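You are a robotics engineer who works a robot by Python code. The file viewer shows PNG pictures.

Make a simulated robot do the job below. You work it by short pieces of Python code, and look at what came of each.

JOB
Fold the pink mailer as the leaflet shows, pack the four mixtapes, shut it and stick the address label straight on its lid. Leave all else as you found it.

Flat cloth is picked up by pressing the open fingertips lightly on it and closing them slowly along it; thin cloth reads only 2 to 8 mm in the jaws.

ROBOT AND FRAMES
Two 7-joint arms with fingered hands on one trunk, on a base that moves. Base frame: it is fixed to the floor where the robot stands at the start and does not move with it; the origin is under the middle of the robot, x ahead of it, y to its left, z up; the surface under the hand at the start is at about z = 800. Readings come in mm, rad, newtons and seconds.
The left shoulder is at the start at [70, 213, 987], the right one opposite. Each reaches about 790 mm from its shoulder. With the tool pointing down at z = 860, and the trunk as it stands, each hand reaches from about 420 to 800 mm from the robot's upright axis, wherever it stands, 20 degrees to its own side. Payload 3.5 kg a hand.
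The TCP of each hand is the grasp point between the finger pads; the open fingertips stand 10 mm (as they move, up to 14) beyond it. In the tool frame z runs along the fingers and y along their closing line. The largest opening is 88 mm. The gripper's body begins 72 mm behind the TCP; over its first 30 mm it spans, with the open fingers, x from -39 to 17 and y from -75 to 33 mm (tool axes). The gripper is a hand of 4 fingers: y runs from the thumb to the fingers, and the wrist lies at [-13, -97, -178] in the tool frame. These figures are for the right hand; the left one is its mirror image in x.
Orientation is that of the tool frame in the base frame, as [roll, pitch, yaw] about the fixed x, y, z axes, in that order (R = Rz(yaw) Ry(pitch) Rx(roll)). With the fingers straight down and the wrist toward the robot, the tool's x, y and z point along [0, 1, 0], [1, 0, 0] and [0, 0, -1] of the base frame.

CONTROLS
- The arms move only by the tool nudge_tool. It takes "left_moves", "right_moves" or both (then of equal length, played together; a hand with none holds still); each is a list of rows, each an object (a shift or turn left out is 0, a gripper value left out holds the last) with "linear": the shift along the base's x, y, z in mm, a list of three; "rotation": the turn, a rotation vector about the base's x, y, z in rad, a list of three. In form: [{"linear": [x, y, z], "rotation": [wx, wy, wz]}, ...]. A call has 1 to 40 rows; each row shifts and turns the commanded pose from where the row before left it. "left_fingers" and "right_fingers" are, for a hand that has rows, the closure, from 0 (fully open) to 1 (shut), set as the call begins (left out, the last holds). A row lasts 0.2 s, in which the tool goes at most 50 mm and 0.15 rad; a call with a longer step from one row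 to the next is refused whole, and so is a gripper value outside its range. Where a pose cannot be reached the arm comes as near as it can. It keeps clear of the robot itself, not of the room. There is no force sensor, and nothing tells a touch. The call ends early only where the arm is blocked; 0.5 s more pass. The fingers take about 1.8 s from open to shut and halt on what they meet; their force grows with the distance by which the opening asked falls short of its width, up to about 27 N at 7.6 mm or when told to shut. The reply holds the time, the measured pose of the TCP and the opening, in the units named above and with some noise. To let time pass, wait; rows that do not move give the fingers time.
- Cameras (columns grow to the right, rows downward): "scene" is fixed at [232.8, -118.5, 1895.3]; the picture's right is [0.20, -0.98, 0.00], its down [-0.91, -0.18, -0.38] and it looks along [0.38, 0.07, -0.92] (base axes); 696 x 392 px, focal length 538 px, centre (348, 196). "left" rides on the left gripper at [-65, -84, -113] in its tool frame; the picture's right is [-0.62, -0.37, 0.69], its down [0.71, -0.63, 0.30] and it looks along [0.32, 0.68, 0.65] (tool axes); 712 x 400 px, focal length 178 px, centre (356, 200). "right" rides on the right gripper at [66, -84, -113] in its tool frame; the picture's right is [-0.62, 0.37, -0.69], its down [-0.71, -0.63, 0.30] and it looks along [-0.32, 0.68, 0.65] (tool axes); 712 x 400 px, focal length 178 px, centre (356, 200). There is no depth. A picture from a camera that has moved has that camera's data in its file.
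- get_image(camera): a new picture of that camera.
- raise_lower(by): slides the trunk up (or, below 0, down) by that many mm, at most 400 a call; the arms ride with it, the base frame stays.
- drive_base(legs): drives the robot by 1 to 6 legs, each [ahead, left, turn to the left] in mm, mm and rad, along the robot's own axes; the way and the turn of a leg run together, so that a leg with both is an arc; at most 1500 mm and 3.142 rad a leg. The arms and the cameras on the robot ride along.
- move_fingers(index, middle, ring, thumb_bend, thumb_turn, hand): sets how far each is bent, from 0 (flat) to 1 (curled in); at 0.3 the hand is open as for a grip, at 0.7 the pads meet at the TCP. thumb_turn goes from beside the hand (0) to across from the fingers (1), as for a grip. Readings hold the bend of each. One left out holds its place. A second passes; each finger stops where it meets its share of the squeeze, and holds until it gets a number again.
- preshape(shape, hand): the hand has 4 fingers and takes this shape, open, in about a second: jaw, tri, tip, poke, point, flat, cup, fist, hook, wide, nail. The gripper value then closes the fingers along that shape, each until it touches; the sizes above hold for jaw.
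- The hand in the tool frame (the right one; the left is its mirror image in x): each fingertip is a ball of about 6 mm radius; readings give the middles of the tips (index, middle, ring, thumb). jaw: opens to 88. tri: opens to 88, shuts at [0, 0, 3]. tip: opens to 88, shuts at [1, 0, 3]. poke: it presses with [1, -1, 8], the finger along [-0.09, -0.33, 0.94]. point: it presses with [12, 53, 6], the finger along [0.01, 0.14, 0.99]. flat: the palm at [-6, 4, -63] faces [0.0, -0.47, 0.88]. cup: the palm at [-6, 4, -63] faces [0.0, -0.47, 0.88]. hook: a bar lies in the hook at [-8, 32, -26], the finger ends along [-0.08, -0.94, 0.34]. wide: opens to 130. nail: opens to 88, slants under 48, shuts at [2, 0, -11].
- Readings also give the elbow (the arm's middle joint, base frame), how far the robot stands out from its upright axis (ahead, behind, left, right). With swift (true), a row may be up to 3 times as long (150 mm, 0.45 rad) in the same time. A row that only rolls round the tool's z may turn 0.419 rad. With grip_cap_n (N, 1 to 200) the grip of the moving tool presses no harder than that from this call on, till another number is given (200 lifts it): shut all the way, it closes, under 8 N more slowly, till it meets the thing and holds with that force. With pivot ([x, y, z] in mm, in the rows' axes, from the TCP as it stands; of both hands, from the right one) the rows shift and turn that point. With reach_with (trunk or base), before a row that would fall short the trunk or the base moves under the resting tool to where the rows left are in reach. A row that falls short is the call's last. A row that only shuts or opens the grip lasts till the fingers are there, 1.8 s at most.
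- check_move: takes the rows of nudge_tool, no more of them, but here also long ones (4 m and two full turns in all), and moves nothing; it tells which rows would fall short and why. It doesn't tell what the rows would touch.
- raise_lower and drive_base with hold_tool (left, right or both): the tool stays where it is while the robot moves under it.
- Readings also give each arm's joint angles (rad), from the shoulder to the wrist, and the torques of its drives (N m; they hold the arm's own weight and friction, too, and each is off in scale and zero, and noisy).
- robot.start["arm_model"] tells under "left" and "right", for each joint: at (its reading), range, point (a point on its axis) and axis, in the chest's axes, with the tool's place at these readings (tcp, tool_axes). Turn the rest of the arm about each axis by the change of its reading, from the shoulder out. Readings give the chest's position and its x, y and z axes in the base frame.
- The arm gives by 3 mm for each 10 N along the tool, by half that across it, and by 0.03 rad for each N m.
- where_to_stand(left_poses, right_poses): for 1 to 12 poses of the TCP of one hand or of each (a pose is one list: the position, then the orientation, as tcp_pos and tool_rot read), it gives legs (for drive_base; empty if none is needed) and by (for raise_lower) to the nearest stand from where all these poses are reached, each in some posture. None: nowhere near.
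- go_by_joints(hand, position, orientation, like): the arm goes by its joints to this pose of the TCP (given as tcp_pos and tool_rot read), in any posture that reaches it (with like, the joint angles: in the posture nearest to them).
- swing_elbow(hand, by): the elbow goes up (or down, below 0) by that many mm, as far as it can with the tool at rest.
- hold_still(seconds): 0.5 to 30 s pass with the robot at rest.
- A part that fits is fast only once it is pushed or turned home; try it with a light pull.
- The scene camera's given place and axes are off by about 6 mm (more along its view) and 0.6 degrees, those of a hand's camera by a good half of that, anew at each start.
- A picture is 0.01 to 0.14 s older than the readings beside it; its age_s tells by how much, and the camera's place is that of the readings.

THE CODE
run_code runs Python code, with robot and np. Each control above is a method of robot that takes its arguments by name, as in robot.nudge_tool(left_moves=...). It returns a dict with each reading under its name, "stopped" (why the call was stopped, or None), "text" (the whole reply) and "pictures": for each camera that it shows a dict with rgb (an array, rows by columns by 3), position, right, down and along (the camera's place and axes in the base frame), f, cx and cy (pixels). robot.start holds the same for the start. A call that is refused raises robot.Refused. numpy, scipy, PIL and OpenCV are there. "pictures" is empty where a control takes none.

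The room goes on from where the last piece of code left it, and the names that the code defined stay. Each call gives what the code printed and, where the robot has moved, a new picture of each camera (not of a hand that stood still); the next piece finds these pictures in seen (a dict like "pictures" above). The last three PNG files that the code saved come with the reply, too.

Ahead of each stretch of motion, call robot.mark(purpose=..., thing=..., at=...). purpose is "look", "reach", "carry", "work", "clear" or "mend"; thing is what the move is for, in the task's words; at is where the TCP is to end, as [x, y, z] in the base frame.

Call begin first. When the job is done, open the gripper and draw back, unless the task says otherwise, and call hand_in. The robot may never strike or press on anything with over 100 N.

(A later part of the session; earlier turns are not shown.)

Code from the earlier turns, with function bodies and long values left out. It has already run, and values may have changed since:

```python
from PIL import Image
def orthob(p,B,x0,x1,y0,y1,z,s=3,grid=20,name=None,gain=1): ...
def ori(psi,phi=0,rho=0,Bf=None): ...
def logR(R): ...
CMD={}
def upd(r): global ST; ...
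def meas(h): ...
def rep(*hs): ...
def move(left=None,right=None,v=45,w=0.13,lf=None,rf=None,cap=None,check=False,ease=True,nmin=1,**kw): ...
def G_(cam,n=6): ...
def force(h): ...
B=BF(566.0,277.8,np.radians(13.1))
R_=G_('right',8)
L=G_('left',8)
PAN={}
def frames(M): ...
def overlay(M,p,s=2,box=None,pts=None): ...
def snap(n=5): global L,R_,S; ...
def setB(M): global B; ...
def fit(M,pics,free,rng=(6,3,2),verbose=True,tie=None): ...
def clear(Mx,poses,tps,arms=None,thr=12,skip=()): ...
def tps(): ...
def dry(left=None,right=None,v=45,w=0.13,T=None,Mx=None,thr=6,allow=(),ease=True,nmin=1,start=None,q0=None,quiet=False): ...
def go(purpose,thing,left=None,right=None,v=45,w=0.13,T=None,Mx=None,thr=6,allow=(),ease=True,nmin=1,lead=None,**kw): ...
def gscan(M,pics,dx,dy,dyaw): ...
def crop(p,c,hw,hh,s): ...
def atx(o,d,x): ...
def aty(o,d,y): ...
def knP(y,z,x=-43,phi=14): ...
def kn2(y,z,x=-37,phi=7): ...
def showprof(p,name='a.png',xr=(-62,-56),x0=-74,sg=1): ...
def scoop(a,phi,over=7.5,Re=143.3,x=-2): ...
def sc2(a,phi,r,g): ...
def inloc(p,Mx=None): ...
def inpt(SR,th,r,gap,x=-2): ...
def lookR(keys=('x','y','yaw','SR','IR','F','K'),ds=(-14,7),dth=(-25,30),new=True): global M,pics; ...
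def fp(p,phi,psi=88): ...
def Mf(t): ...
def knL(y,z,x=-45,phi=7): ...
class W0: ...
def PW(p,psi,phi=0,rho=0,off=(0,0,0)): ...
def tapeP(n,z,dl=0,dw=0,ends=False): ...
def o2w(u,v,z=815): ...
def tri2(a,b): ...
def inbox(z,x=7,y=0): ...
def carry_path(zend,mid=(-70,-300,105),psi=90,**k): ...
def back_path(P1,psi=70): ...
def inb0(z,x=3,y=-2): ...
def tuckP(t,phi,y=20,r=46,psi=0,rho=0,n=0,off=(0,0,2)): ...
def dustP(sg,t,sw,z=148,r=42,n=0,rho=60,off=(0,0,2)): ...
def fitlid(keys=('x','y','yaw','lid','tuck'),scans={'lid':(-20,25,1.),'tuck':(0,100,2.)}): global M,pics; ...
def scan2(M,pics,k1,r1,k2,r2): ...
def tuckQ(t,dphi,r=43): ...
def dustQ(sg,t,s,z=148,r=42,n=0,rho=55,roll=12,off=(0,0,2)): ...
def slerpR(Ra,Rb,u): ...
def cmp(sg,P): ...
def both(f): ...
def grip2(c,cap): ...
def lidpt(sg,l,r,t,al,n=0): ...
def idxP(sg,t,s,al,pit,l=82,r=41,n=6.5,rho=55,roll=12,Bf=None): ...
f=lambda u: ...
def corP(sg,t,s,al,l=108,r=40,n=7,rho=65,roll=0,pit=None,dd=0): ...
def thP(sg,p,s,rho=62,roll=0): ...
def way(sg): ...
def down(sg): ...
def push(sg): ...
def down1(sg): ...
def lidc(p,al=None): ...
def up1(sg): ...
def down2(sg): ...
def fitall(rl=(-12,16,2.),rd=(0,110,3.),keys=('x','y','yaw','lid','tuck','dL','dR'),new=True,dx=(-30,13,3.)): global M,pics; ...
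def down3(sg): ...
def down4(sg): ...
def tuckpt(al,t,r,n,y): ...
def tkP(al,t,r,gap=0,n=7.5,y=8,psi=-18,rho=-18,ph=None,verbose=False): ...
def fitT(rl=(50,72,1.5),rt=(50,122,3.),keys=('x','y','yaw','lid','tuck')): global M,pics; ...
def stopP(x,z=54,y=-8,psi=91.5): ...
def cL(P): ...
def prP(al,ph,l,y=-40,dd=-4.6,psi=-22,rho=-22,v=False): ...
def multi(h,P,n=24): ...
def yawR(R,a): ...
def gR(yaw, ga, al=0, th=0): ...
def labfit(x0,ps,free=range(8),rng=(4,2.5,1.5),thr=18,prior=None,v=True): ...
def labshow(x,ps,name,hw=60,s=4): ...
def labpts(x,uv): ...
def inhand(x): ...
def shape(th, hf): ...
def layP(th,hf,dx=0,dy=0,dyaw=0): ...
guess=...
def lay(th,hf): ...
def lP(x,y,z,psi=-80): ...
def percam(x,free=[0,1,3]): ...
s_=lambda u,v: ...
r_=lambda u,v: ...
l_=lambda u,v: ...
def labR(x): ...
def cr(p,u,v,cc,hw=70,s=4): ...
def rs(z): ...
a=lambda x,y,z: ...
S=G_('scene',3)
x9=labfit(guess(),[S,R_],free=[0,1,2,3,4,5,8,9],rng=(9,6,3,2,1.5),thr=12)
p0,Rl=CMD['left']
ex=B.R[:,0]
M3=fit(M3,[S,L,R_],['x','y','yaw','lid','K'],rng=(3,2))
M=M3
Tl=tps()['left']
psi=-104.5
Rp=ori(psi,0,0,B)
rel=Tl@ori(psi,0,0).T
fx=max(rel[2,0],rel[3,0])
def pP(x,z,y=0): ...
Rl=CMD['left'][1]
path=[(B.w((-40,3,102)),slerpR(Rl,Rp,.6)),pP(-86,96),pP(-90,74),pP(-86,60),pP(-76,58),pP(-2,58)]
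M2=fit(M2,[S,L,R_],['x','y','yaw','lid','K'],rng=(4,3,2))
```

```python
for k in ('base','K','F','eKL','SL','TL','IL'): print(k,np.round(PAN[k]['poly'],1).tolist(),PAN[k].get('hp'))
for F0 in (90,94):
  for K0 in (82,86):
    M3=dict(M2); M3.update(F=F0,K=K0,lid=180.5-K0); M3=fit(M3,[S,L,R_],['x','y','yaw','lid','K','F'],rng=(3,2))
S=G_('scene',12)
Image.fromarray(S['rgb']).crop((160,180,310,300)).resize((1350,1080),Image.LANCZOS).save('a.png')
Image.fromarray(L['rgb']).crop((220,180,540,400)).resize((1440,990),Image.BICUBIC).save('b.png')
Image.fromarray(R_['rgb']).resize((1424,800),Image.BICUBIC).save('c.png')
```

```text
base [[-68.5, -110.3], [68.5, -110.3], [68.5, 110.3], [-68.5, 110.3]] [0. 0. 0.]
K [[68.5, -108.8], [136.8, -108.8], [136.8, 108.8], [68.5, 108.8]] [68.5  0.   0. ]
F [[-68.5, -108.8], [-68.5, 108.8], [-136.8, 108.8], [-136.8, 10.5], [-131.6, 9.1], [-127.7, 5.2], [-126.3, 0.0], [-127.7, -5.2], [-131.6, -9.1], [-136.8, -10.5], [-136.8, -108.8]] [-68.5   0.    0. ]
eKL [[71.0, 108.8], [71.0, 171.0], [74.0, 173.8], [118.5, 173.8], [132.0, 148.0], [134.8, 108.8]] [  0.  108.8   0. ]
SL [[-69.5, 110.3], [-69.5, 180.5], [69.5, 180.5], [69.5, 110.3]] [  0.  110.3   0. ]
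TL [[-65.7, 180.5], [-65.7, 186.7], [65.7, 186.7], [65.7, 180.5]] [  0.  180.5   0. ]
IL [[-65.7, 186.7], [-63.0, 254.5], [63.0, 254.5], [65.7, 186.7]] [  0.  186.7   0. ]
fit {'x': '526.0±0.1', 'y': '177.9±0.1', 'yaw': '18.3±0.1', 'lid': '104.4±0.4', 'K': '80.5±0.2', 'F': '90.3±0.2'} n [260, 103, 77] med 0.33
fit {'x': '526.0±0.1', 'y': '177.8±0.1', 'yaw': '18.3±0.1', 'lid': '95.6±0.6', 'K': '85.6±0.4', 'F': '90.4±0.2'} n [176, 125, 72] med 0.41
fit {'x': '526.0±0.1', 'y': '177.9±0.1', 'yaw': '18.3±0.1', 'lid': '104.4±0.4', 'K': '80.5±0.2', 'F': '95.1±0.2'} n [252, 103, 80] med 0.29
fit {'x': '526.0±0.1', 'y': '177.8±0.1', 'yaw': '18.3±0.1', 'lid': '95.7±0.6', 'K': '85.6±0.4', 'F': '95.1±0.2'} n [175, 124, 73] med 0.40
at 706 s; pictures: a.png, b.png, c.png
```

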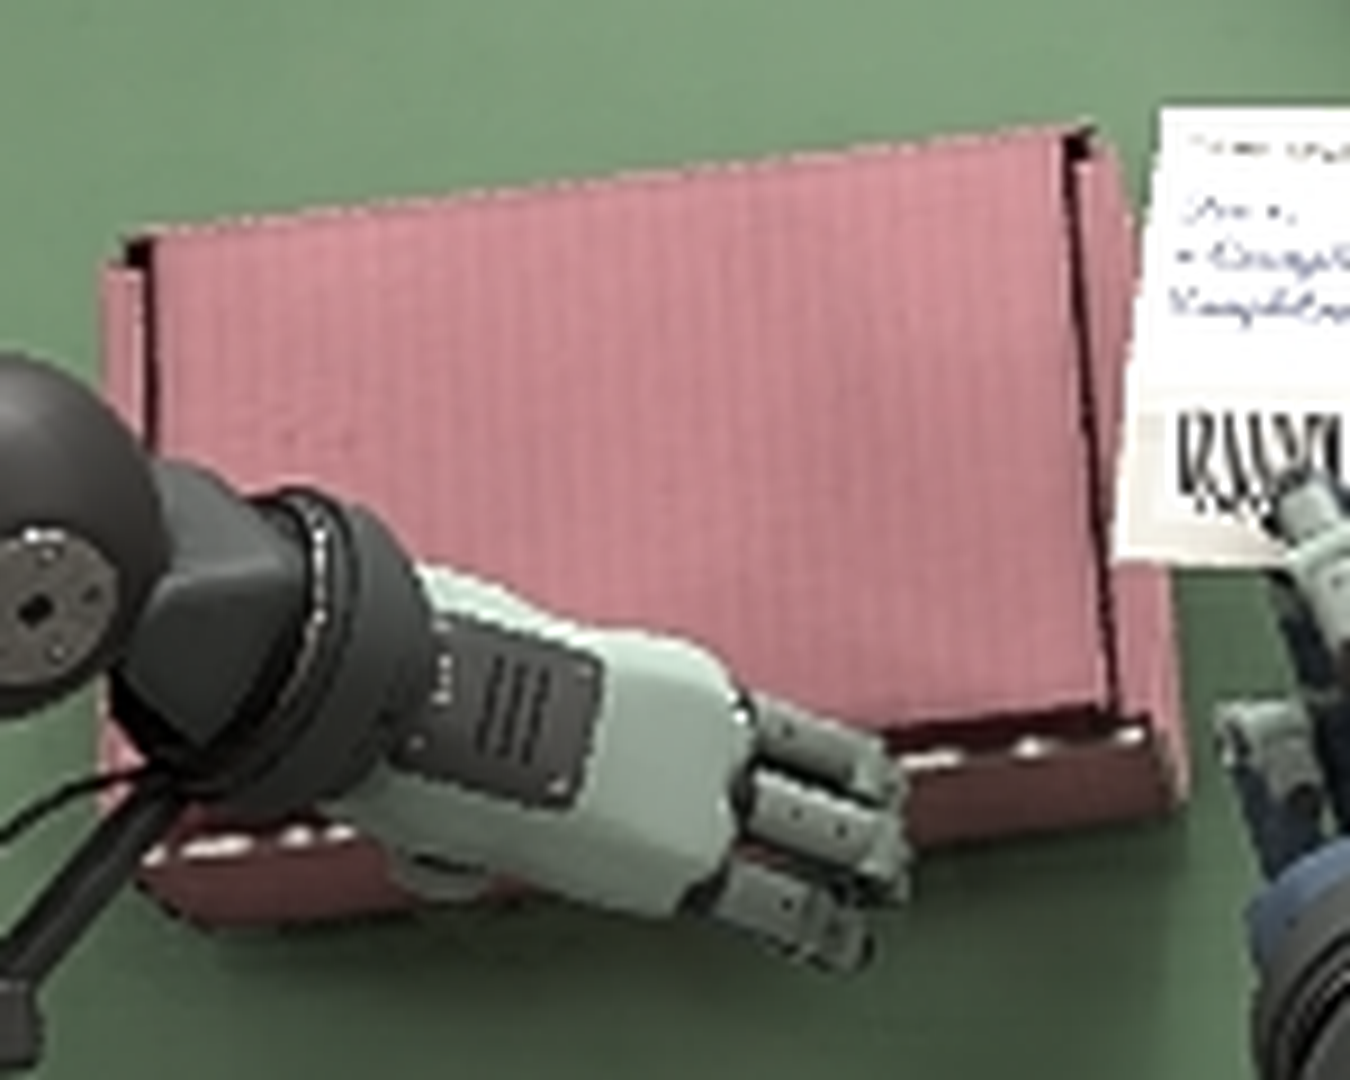

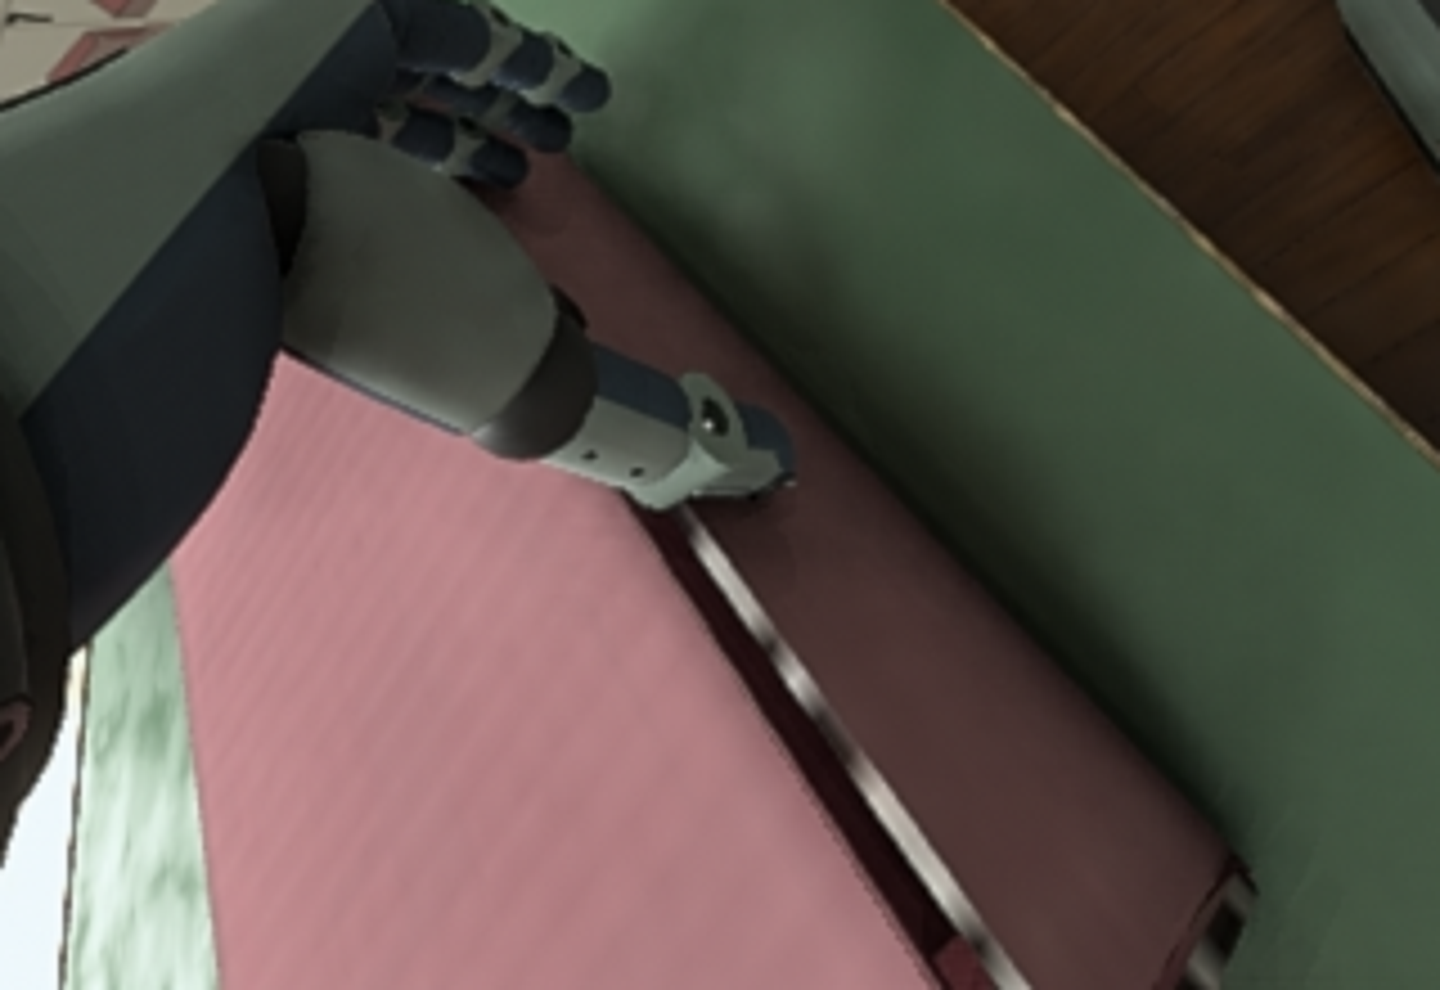

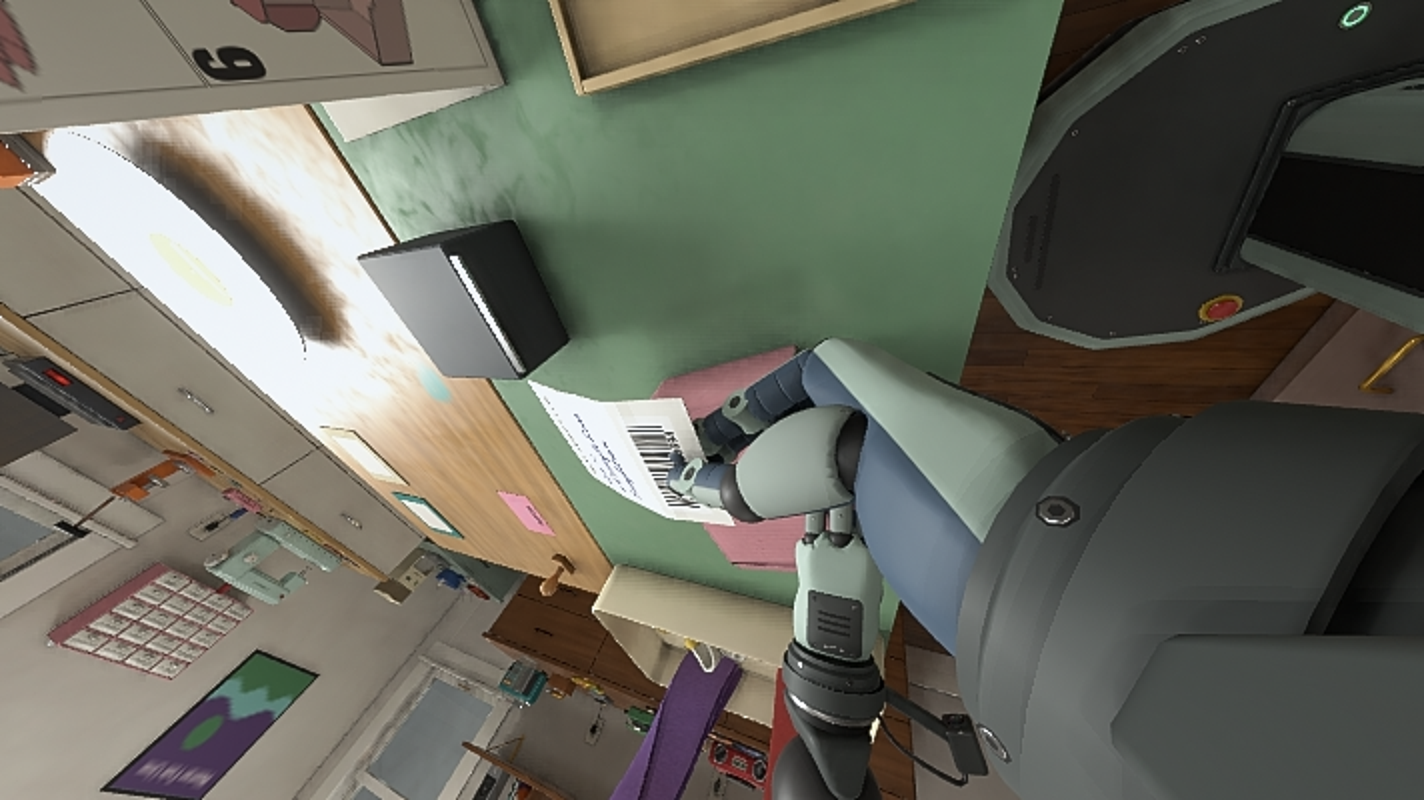

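```python
M.update(x=526.0,y=177.9,yaw=18.3,K=85,lid=95.5,F=91); setB(M)
x9=labfit(x9,[S,R_],free=[0,1,2,3,4,5,8,9],rng=(4,3,2,1.5),thr=12); labshow(x9,[S,R_,L],'a.png',hw=70)
hp,hR=inhand(x9); print('pinch on label',(hR.T@(np.array([0,0,2])-hp)).round(1))
XF=57.6+6+3.5
H=layP(10,58); H=(H[0]+[0,0,3.5],H[1]); p0,R0_=CMD['right']; print(B.l(H[0]).round(1),np.degrees(np.linalg.norm(logR(H[1]@R0_.T))))
l0=CMD['left']; hov=lP(38,48,125,-78)
LWp=[(l0[0]-B.R[:,0]*9+[0,0,12],l0[1]),(l0[0]-B.R[:,0]*8+[0,0,46],slerpR(l0[1],hov[1],.2)),(B.w((-20,40,122)),slerpR(l0[1],hov[1],.7)),hov,hov]
RWp=[CMD['right'],CMD['right'],(p0+(H[0]-p0)*np.array([.2,.2,.05]),slerpR(R0_,H[1],.2)),(p0+(H[0]-p0)*np.array([.75,.75,.55]),slerpR(R0_,H[1],.8)),H]
go('mend','address label',left=LWp,right=RWp,v=[14,28,34,32,18],lf=0.55,thr=8)
rep(); snap(6)
M=fit(M,[S,L,R_],['x','y','yaw','lid','K','F'],rng=(4,3,2)); setB(M)
x4=labfit(guess(),[S,R_,L],free=[0,1,2,3,4,5,8,9],rng=(4,2.5,1.5),thr=12); labshow(x4,[S,R_,L],'b.png',hw=70)
print(B.l(labpts(x4,[(0,.5),(0,-.5),(1,.5),(1,-.5)])).round(1), x4[3]-M['yaw'])
```

```text
[510.0, 12.2, 973.1, 8.6, 0.2, 0.4, 115.2, 76.5, 17.6, 3.9, 0.3, 0.7] n [56, 53] rms 0.19
pinch on label [10.7 -1.6 -0. ]
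[-29.9 -20.9 131.3] 13.736150740446302
11 rows; margins {'left': (0.31, 1), 'right': (0.25, 1)} end q {'l': [2.2, 0.1, 0.5, 1.2, -0.2, -0.7, -1.0], 'r': [2.0, 0.6, 1.3, 2.0, 1.0, 0.2, 2.5]} 
  BAD {} 
  near {'l.rng/F': (2, 1), 'l.thumb/F': (3, 1)}
11 rows; every row is in reach
left tcp [ 38.3  50.3 123.4] err [ 0.3  2.3 -1.6] rot [ 0.002 -0.001  0.002] gap 39.5 bend [0.52, 0.52, 0.52, 0.52, 1.0]
   tips [[38.3, 24.0, 120.1], [52.8, 27.0, 121.2], [66.4, 30.0, 122.4], [32.4, 75.2, 121.2]] 
   tool [[-5.6, 25.7, 3.3], [9.3, 25.8, 2.2], [23.2, 25.8, 1.0], [-0.6, -25.6, 2.2]] 
   q [2.25, 0.019, 0.215, 1.222, -0.515, -0.668, -0.73] tq [13.82, 0.84, 0.94, -3.83, -0.53, 0.47, 0.04]
right tcp [-29.5 -21.4 126.9] err [ 0.3 -0.5 -4.4] rot [ 0.004 -0.006 -0.002] gap 0.0 bend [0.7, 0.71, 1.0, 0.69, 1.0]
   tips [[-24.5, -26.6, 125.0], [-29.5, -13.7, 126.0], [-85.3, -23.2, 144.0], [-24.9, -20.1, 133.4]] 
   tool [[6.8, 0.9, 2.9], [-7.0, 0.6, 3.2], [-20.6, -3.9, -54.5], [0.2, -7.4, 3.2]] 
   q [1.812, 0.651, 1.574, 2.058, 1.127, 0.278, 2.456] tq [12.85, -0.13, 6.11, -1.26, -0.66, 0.22, -0.09]
fit {'x': '528.0±0.1', 'y': '179.0±0.1', 'yaw': '18.3±0.1', 'lid': '98.9±0.3', 'K': '84.1±0.1', 'F': '91.7±0.2'} n [295, 178, 266] med 0.55
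[496.0, 147.6, 932.3, 19.0, 10.8, 0.5, 115.2, 76.5, 15.6, 4.7, 0.3, 0.7] n [58, 50, 45] rms 0.31
[[-40.7  18.5 132.6]
 [-39.9 -58.  132. ]
 [ 64.3  20.   88.5]
 [ 65.1 -56.5  87.9]] 0.7224129916956734
at 710 s; pictures: scene, right, left, a.png, b.png
```

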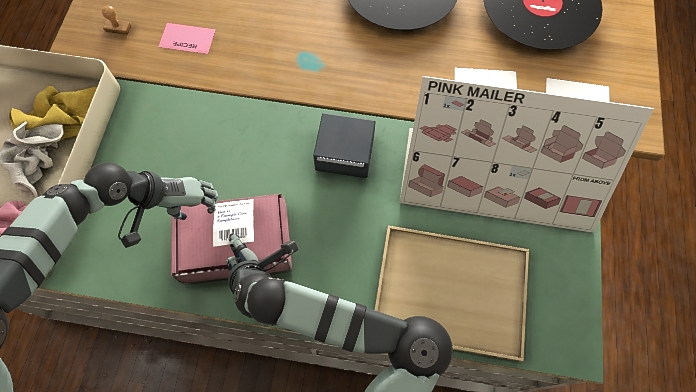

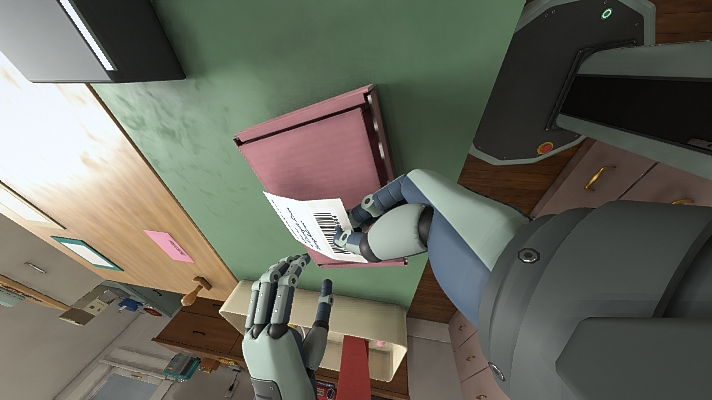

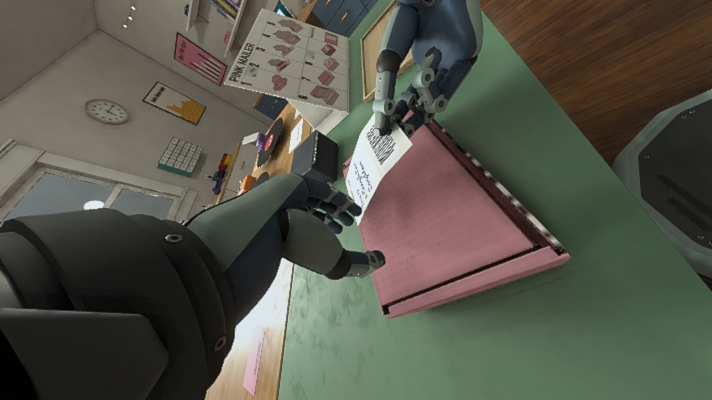

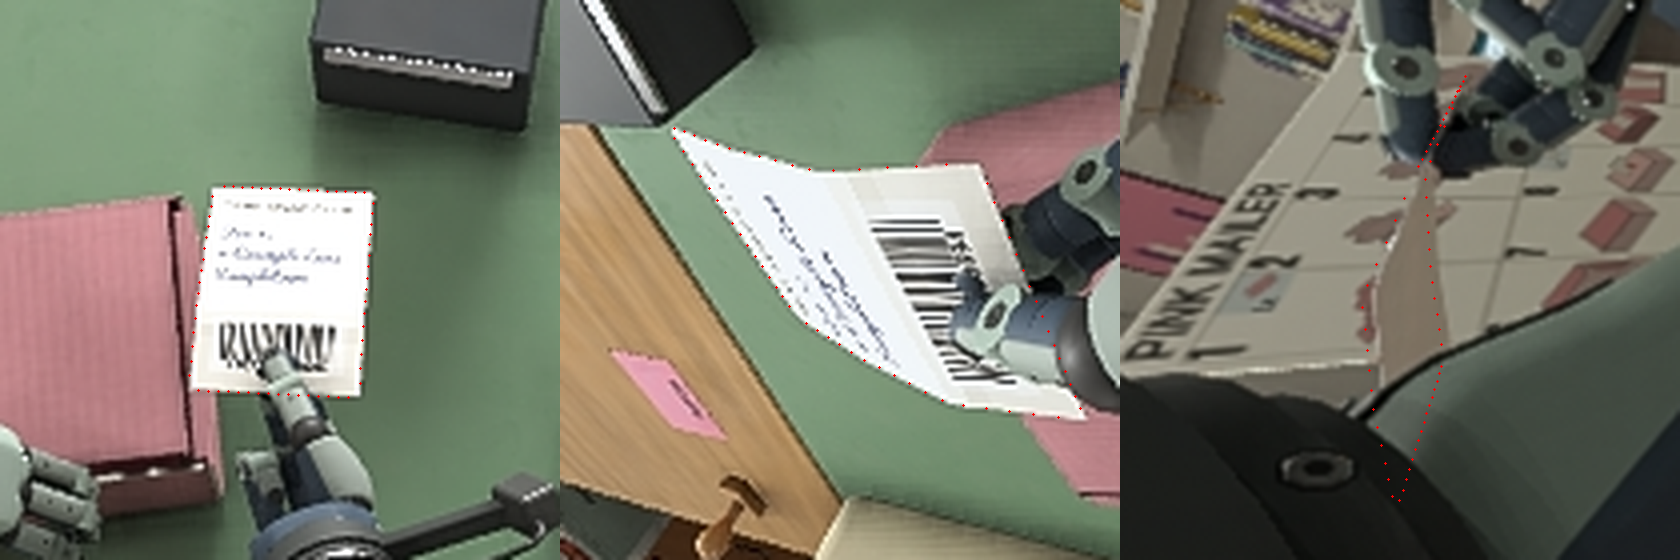

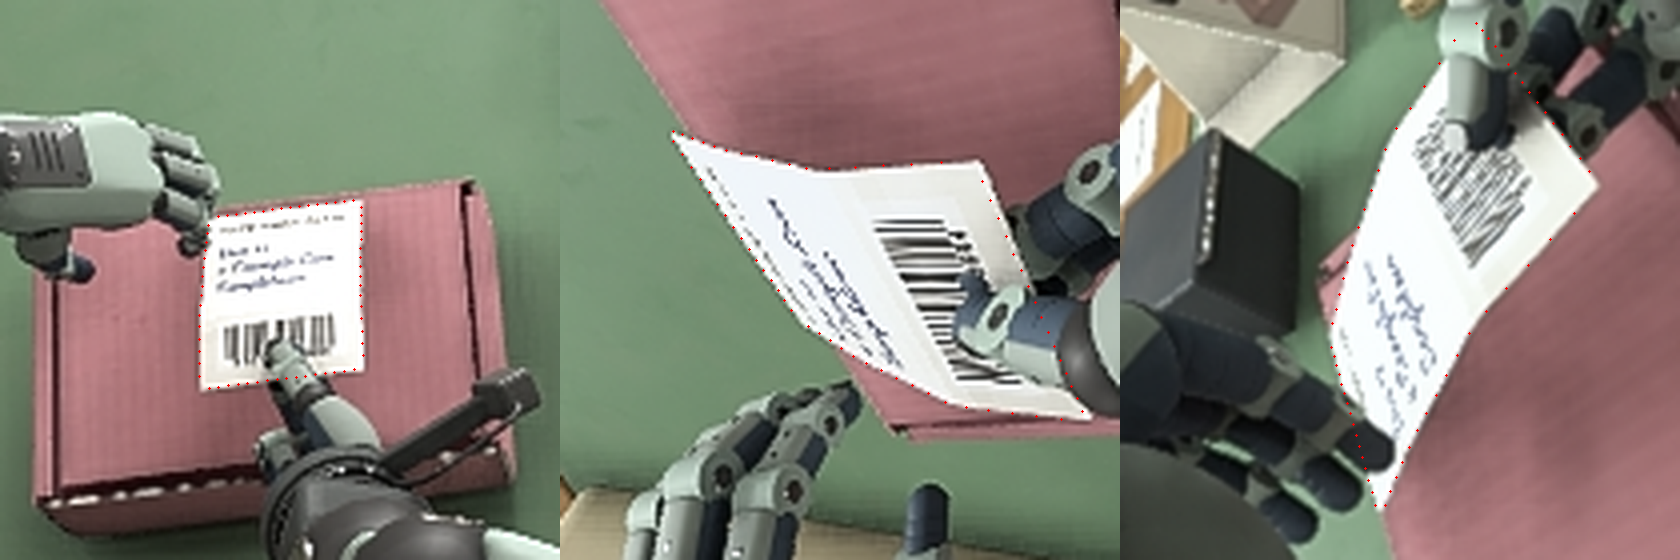

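```python
percam(x4)
T_=frames(M)['lid']; lp=np.c_[PAN['lid']['poly'],np.zeros(4)]@T_[0].T+T_[1]; print(B.l(lp).round(1))
Image.fromarray(np.hstack([orthob(p,B,-85,90,-125,125,z,s=3,grid=20) for p,z in ((S,70),(L,70))])).save('a.png')
xm=x4.copy(); hp,hR=inhand(xm); offR=CMD['right'][0]-meas('right')[0]; print(offR.round(1))
XF=69; ZL=71
for th,hf in ((10,44),(15,37),(20,33),(20,30),(22,29)):
    P=layP(th,hf); print(th,hf,B.l(P[0]).round(1),clear(M,{'right':P},tps(),None,10))
```

```text
S [528.3, 179.8, 18.9] label yaw rel 0.33 [[-41.4, -20.4, 132.3], [63.6, -19.6, 88.2]]
R [528.2, 178.0, 18.5] label yaw rel 0.55 [[-40.8, -18.2, 132.3], [64.2, -17.0, 88.2]]
L [527.4, 181.0, 18.4] label yaw rel 0.66 [[-40.3, -21.7, 132.3], [64.7, -20.3, 88.2]]
[[  75.5 -101.    69.9]
 [ -58.5 -101.    63. ]
 [ -58.5  101.    63. ]
 [  75.5  101.    69.9]]
[-0.5  0.4  4.4]
10 44 [-28.1 -20.7 109.7] {}
15 37 [-31.9 -20.7 102. ] {'r.mid/F': 8}
20 33 [-33.7 -20.7  97.3] {'r.mid/F': 5, 'r.idx/F': 9}
20 30 [-34.4 -20.7  94.3] {'r.mid/F': 2, 'r.idx/F': 6}
22 29 [-34.5 -20.7  93.1] {'r.mid/F': 2, 'r.idx/F': 6}
at 710 s; pictures: a.png
```

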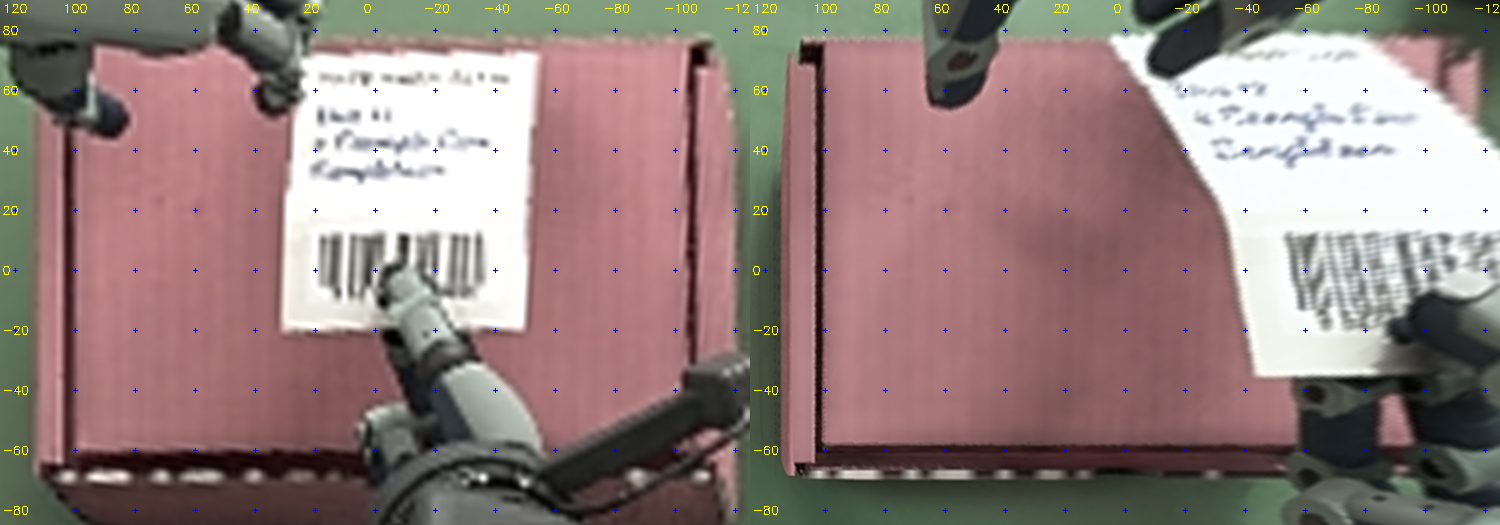

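```python
M.update(yaw=18.55,y=179.3); setB(M); xm=x4.copy(); xm[3]=M['yaw']+0.5; hp,hR=inhand(xm); XF=70; YC=-18.5
RWp=[lay(10,52),lay(10,44),lay(15,38),lay(20,33.5)]
l0=CMD['left']; lt=lP(40,-16,110,-82)
LWp=[(l0[0]+(lt[0]-l0[0])*np.array([t*t,t*t,t**3]),slerpR(l0[1],lt[1],t)) for t in (.25,.55,.8,1)]
go('mend','address label',left=LWp,right=RWp,v=14,w=0.05)
rep(); snap(6)
x5=labfit(guess(0,-8),[S,R_],free=[0,1,2,3,4,5,8,9],rng=(5,3,2,1.5),thr=12); labshow(x5,[S,R_,L],'a.png',hw=70)
print(B.l(labpts(x5,[(0,0),(1/3,0),(2/3,0),(1,.5),(1,-.5)])).round(1)); percam(x5)
Image.fromarray(np.hstack([orthob(p,B,10,90,-80,40,71,s=5,grid=20) for p in (S,R_,L)])).save('b.png')
```

```text
6 rows; margins {'left': (0.34, 6), 'right': (0.39, 1)} end q {'l': [2.1, -0.1, 0.4, 1.0, -0.4, -0.8, -0.8], 'r': [1.9, 0.6, 1.4, 1.9, 1.0, 0.1, 2.5]} 
  BAD {} 
  near {}
6 rows; every row is in reach
left tcp [ 39.5 -13.6 108.7] err [-0.5  2.4 -1.3] rot [-0.003  0.002  0.006] gap 39.5 bend [0.52, 0.52, 0.52, 0.52, 1.0]
   tips [[37.7, -39.8, 105.5], [52.4, -37.8, 106.5], [66.2, -35.7, 107.7], [35.2, 11.7, 106.4]] 
   tool [[-5.6, 25.7, 3.3], [9.3, 25.8, 2.2], [23.2, 25.8, 1.0], [-0.6, -25.6, 2.2]] 
   q [2.107, -0.091, 0.302, 0.988, -0.483, -0.742, -0.686] tq [15.03, 2.78, 0.84, -3.75, -0.56, 0.6, 0.0]
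right tcp [-33.2 -20.3  98.9] err [-0.3 -0.1 -3.3] rot [ 0.006 -0.006 -0.003] gap 0.0 bend [0.7, 0.71, 1.0, 0.69, 1.0]
   tips [[-28.6, -25.6, 96.2], [-33.2, -12.6, 98.0], [-85.7, -21.3, 124.4], [-29.2, -19.8, 106.2]] 
   tool [[6.8, 0.9, 2.9], [-7.0, 0.6, 3.2], [-20.6, -3.9, -54.5], [0.1, -8.3, 1.0]] 
   q [1.798, 0.599, 1.55, 1.955, 1.157, 0.145, 2.463] tq [13.27, -0.63, 6.08, -1.19, -0.56, 0.24, -0.08]
[494.3, 148.7, 903.7, 18.4, 18.1, -0.6, 115.2, 76.5, -1.8, 1.3, 0.3, 0.7] n [50, 49] rms 0.4
[[-41.7 -18.2 103.7]
 [ -5.2 -18.3  91.8]
 [ 31.7 -18.4  81.1]
 [ 68.2  19.8  69.1]
 [ 68.3 -56.7  69.8]]
S [528.5, 179.7, 18.9] label yaw rel -0.26 [[-41.9, -18.8, 103.7], [68.1, -19.3, 69.5]]
R [528.6, 178.4, 18.2] label yaw rel 0.31 [[-42.1, -17.3, 103.7], [67.9, -16.7, 69.5]]
L [528.4, 180.1, 18.7] label yaw rel -0.69 [[-41.4, -20.2, 103.7], [68.6, -21.5, 69.5]]
at 711 s; pictures: scene, right, left, a.png, b.png
```

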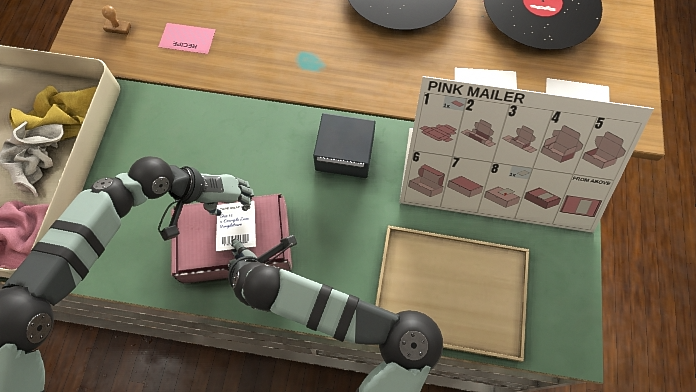

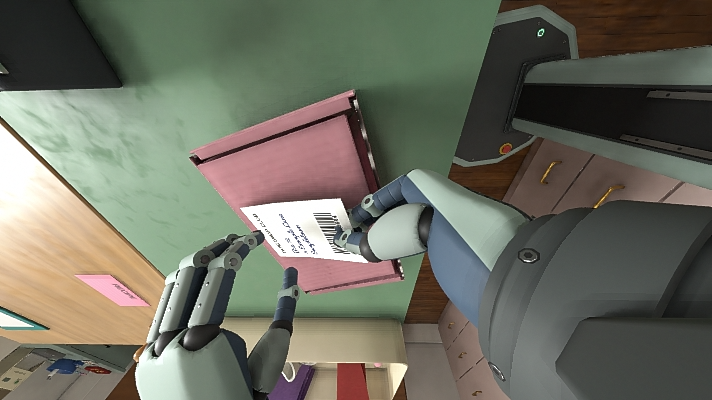

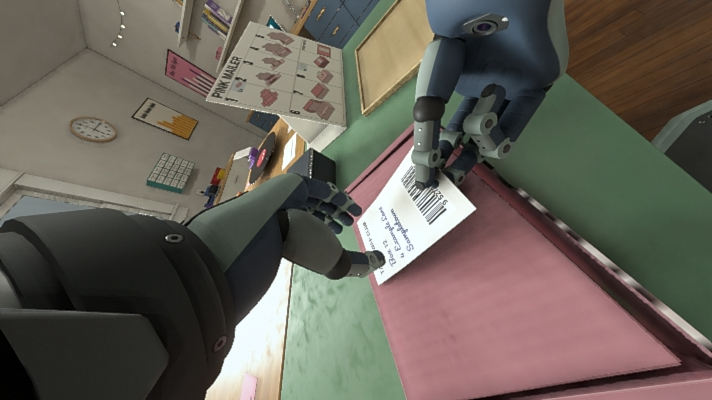

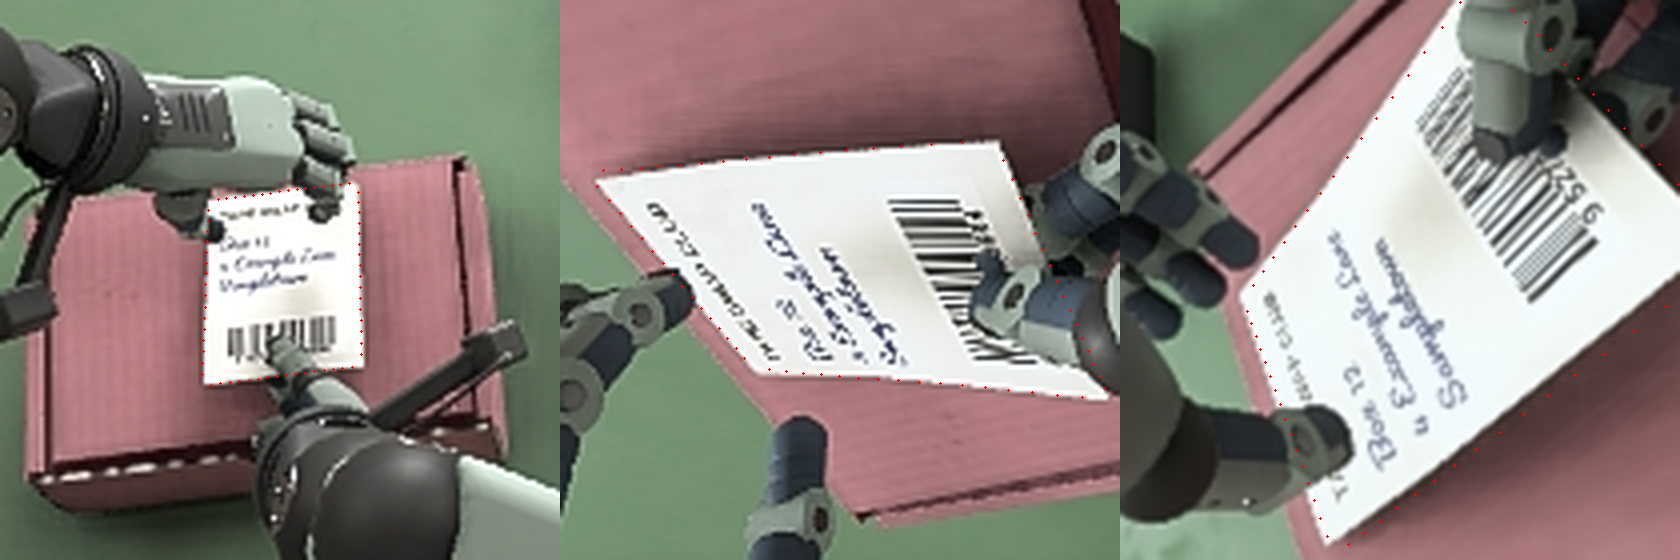

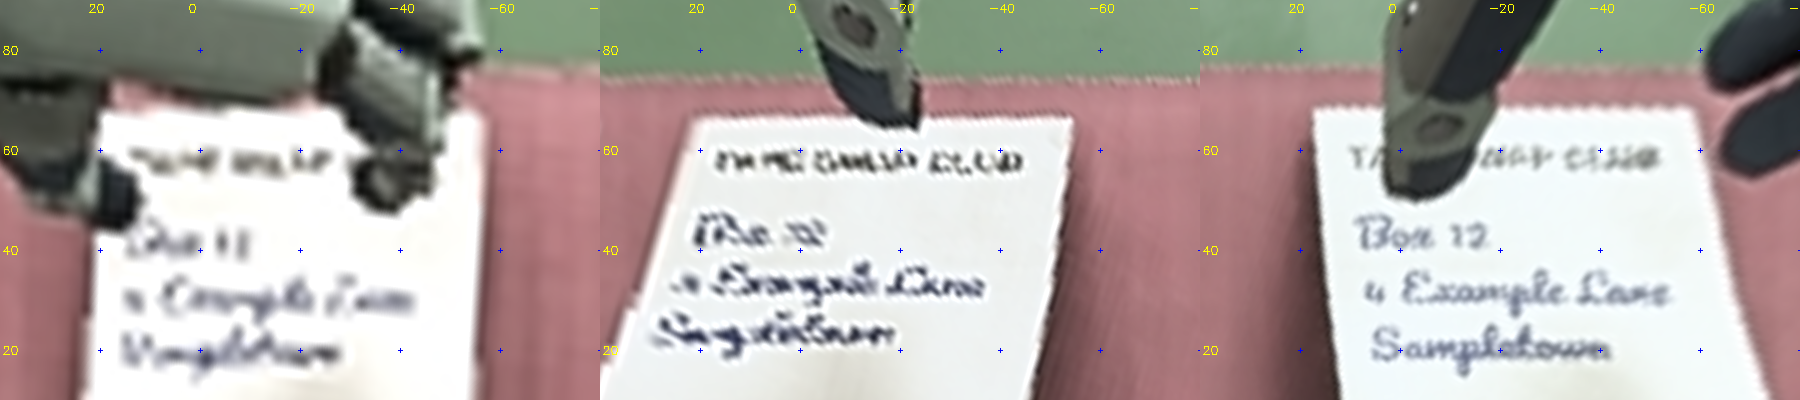

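```python
pr,Rr=CMD['right']
go('work','address label',left=[lP(40,-20,92,-82),lP(40,-20.5,81,-82),lP(40,-20.5,73.5,-82)],right=[(pr,Rr),(pr+B.R@np.array([1.5,0,0]),Rr),(pr+B.R@np.array([2.5,0,0]),Rr)],v=[12,6,4],lead='left')
rep(); print(force('left')[0]); snap(6)
Image.fromarray(np.hstack([crop(p,B.w((5,-18,80)),70,70,4) for p in (S,R_,L)])).save('a.png')
Image.fromarray(np.hstack([orthob(p,B,10,90,-80,40,70.5,s=5,grid=20) for p in (S,R_,L)])).save('b.png')
fit(M,[S,L,R_],['x','y','yaw','lid','K'],rng=(3,2));
```

```text
6 rows; margins {'left': (0.3, 2), 'right': (0.35, 1)} end q {'l': [2.0, -0.1, 0.4, 1.0, -0.3, -0.7, -0.8], 'r': [1.9, 0.6, 1.4, 1.9, 1.0, 0.1, 2.5]} 
  BAD {} 
  near {'l.idx/lid': (-6, 6), 'l.thumb/lid': (-6, 6), 'l.mid/lid': (-6, 6), 'l.rng/lid': (-5, 6), 'l.rng/K': (3, 6)}
6 rows; every row is in reach
left tcp [ 39.  -18.8  81.1] err [-1.   1.7  7.6] rot [-0.006 -0.008  0.008] gap 38.6 bend [0.52, 0.53, 0.52, 0.54, 1.0]
   tips [[37.3, -45.1, 77.9], [51.3, -41.5, 79.1], [65.8, -40.9, 80.4], [34.3, 7.2, 77.7]] 
   tool [[-5.6, 25.7, 3.3], [8.8, 24.2, 2.2], [23.2, 25.8, 1.0], [-0.9, -26.4, 3.2]] 
   q [2.047, -0.11, 0.284, 0.976, -0.478, -0.689, -0.71] tq [8.66, 0.21, -0.74, -1.07, 0.54, -0.15, -0.12]
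right tcp [-29.6 -20.3  98.4] err [ 0.7 -0.1 -3.8] rot [ 0.006 -0.006  0.002] gap 0.0 bend [0.7, 0.71, 1.0, 0.7, 1.0]
   tips [[-25.0, -25.6, 95.7], [-29.4, -10.6, 96.4], [-82.1, -21.6, 123.9], [-24.7, -18.3, 104.8]] 
   tool [[6.8, 0.9, 2.9], [-8.7, 1.5, 4.6], [-20.6, -3.9, -54.5], [-0.8, -7.8, 2.7]] 
   q [1.791, 0.595, 1.543, 1.93, 1.147, 0.143, 2.438] tq [12.64, 0.49, 5.91, -1.35, -0.42, 0.32, -0.04]
[-1.6  1.5 14.4]
fit {'x': '528.2±0.1', 'y': '179.5±0.1', 'yaw': '18.3±0.0', 'lid': '98.6±0.2', 'K': '84.6±0.1'} n [259, 131, 282] med 0.48
at 714 s; pictures: scene, right, left, a.png, b.png
```

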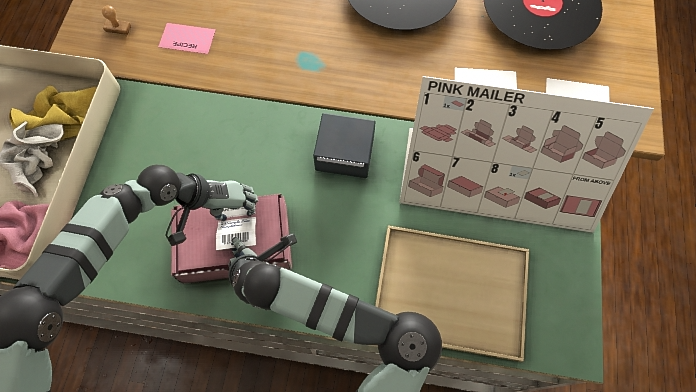

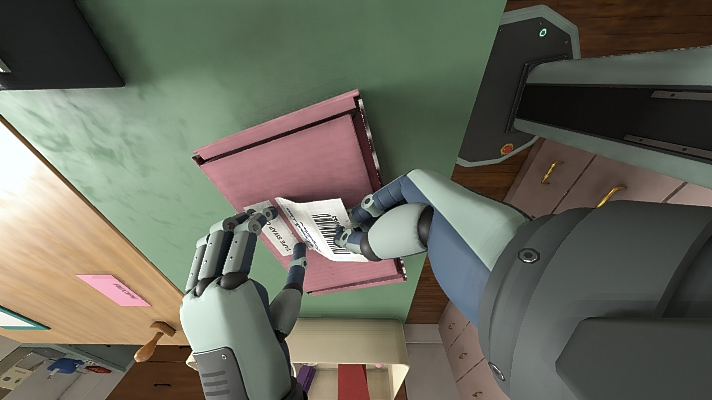

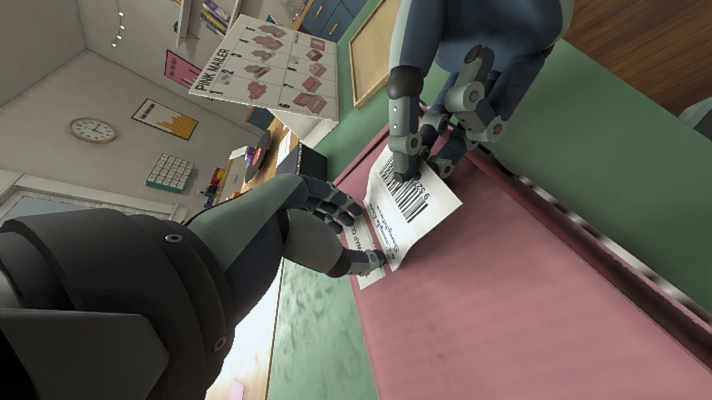

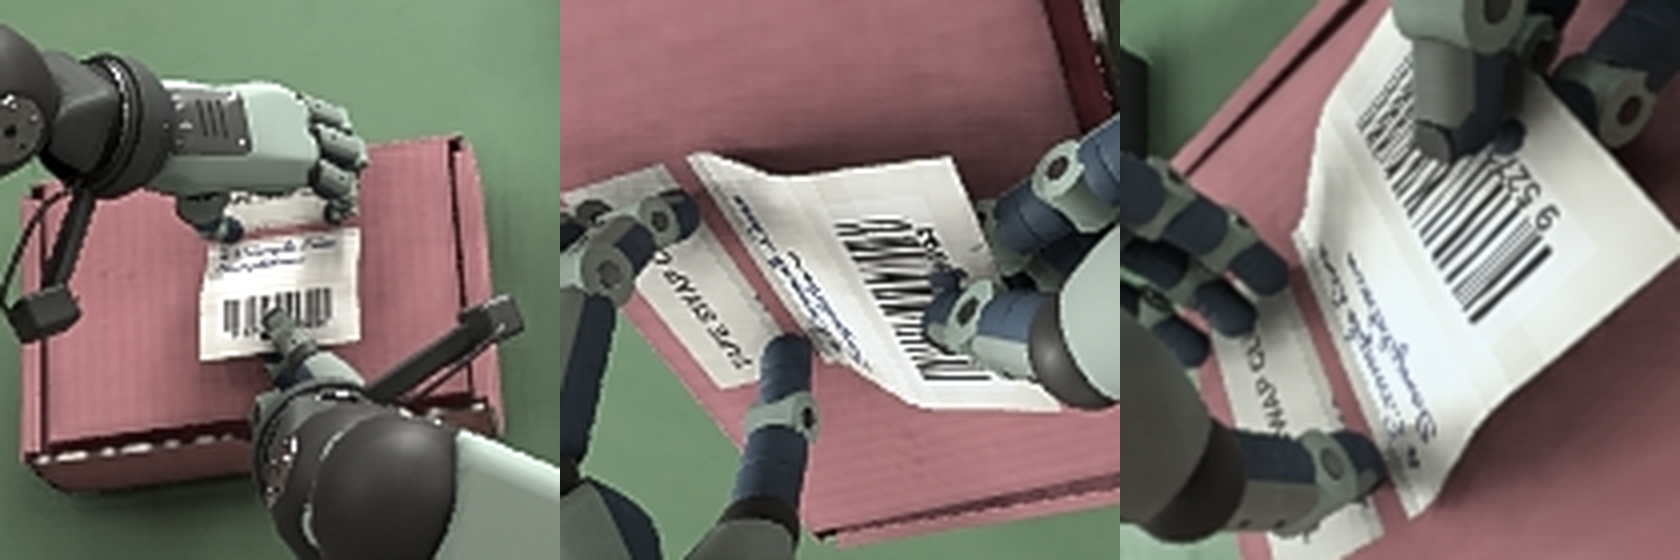

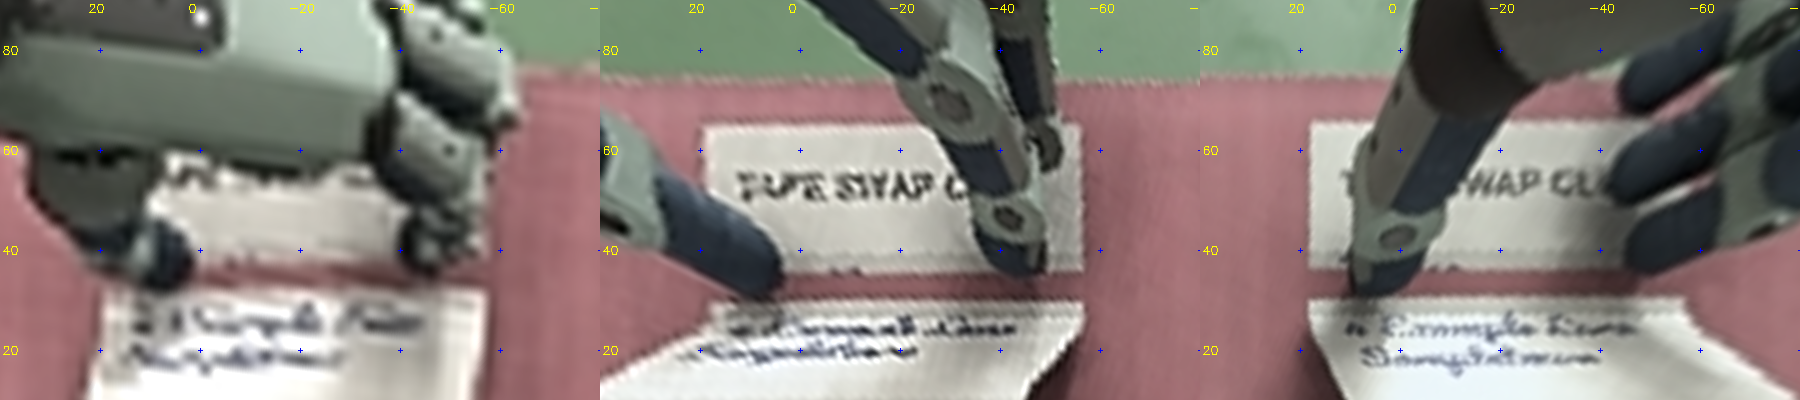

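```python
pr,Rr=CMD['right']; ex=B.R[:,0]; pm,Rm=meas('right')
for dx in (0,8,16,24,32,40): print(dx,clear(M,{'right':(pm-ex*dx,Rm)},tps(),None,8))
robot.mark(purpose='clear',thing='address label',at=(pr-ex*18+[0,0,2]).round(1).tolist())
upd(robot.move_fingers(thumb_bend=0.5,hand='right')); f0=force('right')[0]
go('clear','address label',right=[(pr-ex*18+[0,0,2],Rr)],v=5)
rep(); print(force('left')[0],f0,force('right')[0]); snap(5)
Image.fromarray(np.hstack([crop(p,B.w((-5,-18,80)),70,70,4) for p in (S,R_,L)])).save('a.png')
Image.fromarray(np.hstack([orthob(p,B,10,90,-80,40,70.5,s=5,grid=20) for p in (S,R_,L)])).save('b.png')
```

```text
0 {'r.mid/F': 8}
8 {'r.mid/F': 7}
16 {}
24 {}
32 {}
40 {}
5 rows; margins {'right': (0.35, 1)} end q {'r': [1.9, 0.6, 1.4, 2.0, 1.0, 0.1, 2.5]} 
  BAD {} 
  near {}
5 rows; every row is in reach
left tcp [ 38.9 -19.1  81. ] err [-1.1  1.4  7.5] rot [-0.01  -0.009  0.004] gap 39.9 bend [0.52, 0.52, 0.52, 0.52, 1.0]
   tips [[37.1, -45.3, 78.0], [50.9, -43.5, 77.9], [65.6, -41.3, 80.5], [34.7, 7.7, 78.4]] 
   tool [[-5.6, 25.7, 3.3], [8.3, 25.8, 3.5], [23.2, 25.8, 1.0], [-0.4, -27.1, 2.3]] 
   q [2.051, -0.11, 0.284, 0.983, -0.482, -0.682, -0.712] tq [8.13, 1.04, -0.77, -1.84, 0.77, -0.07, -0.11]
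right tcp [-47.5 -20.9  99.6] err [ 0.8 -0.7 -4.6] rot [ 0.006 -0.004  0.   ] gap 21.5 bend [0.7, 0.7, 1.0, 0.52, 1.0]
   tips [[-43.5, -26.4, 93.5], [-46.8, -11.8, 95.8], [-100.0, -22.1, 125.2], [-34.4, -16.5, 127.3]] 
   tool [[7.3, 4.3, 3.5], [-7.7, 3.0, 5.4], [-20.6, -3.9, -54.5], [-2.5, -30.7, 2.9]] 
   q [1.805, 0.621, 1.548, 2.012, 1.164, 0.154, 2.498] tq [13.34, -0.11, 6.36, -0.16, -0.44, -0.22, -0.05]
[-3.   1.3 14.8] [ 3.6  1.  -2.9] [ 7.7  1.8 -4.5]
at 717 s; pictures: scene, right, a.png, b.png
```

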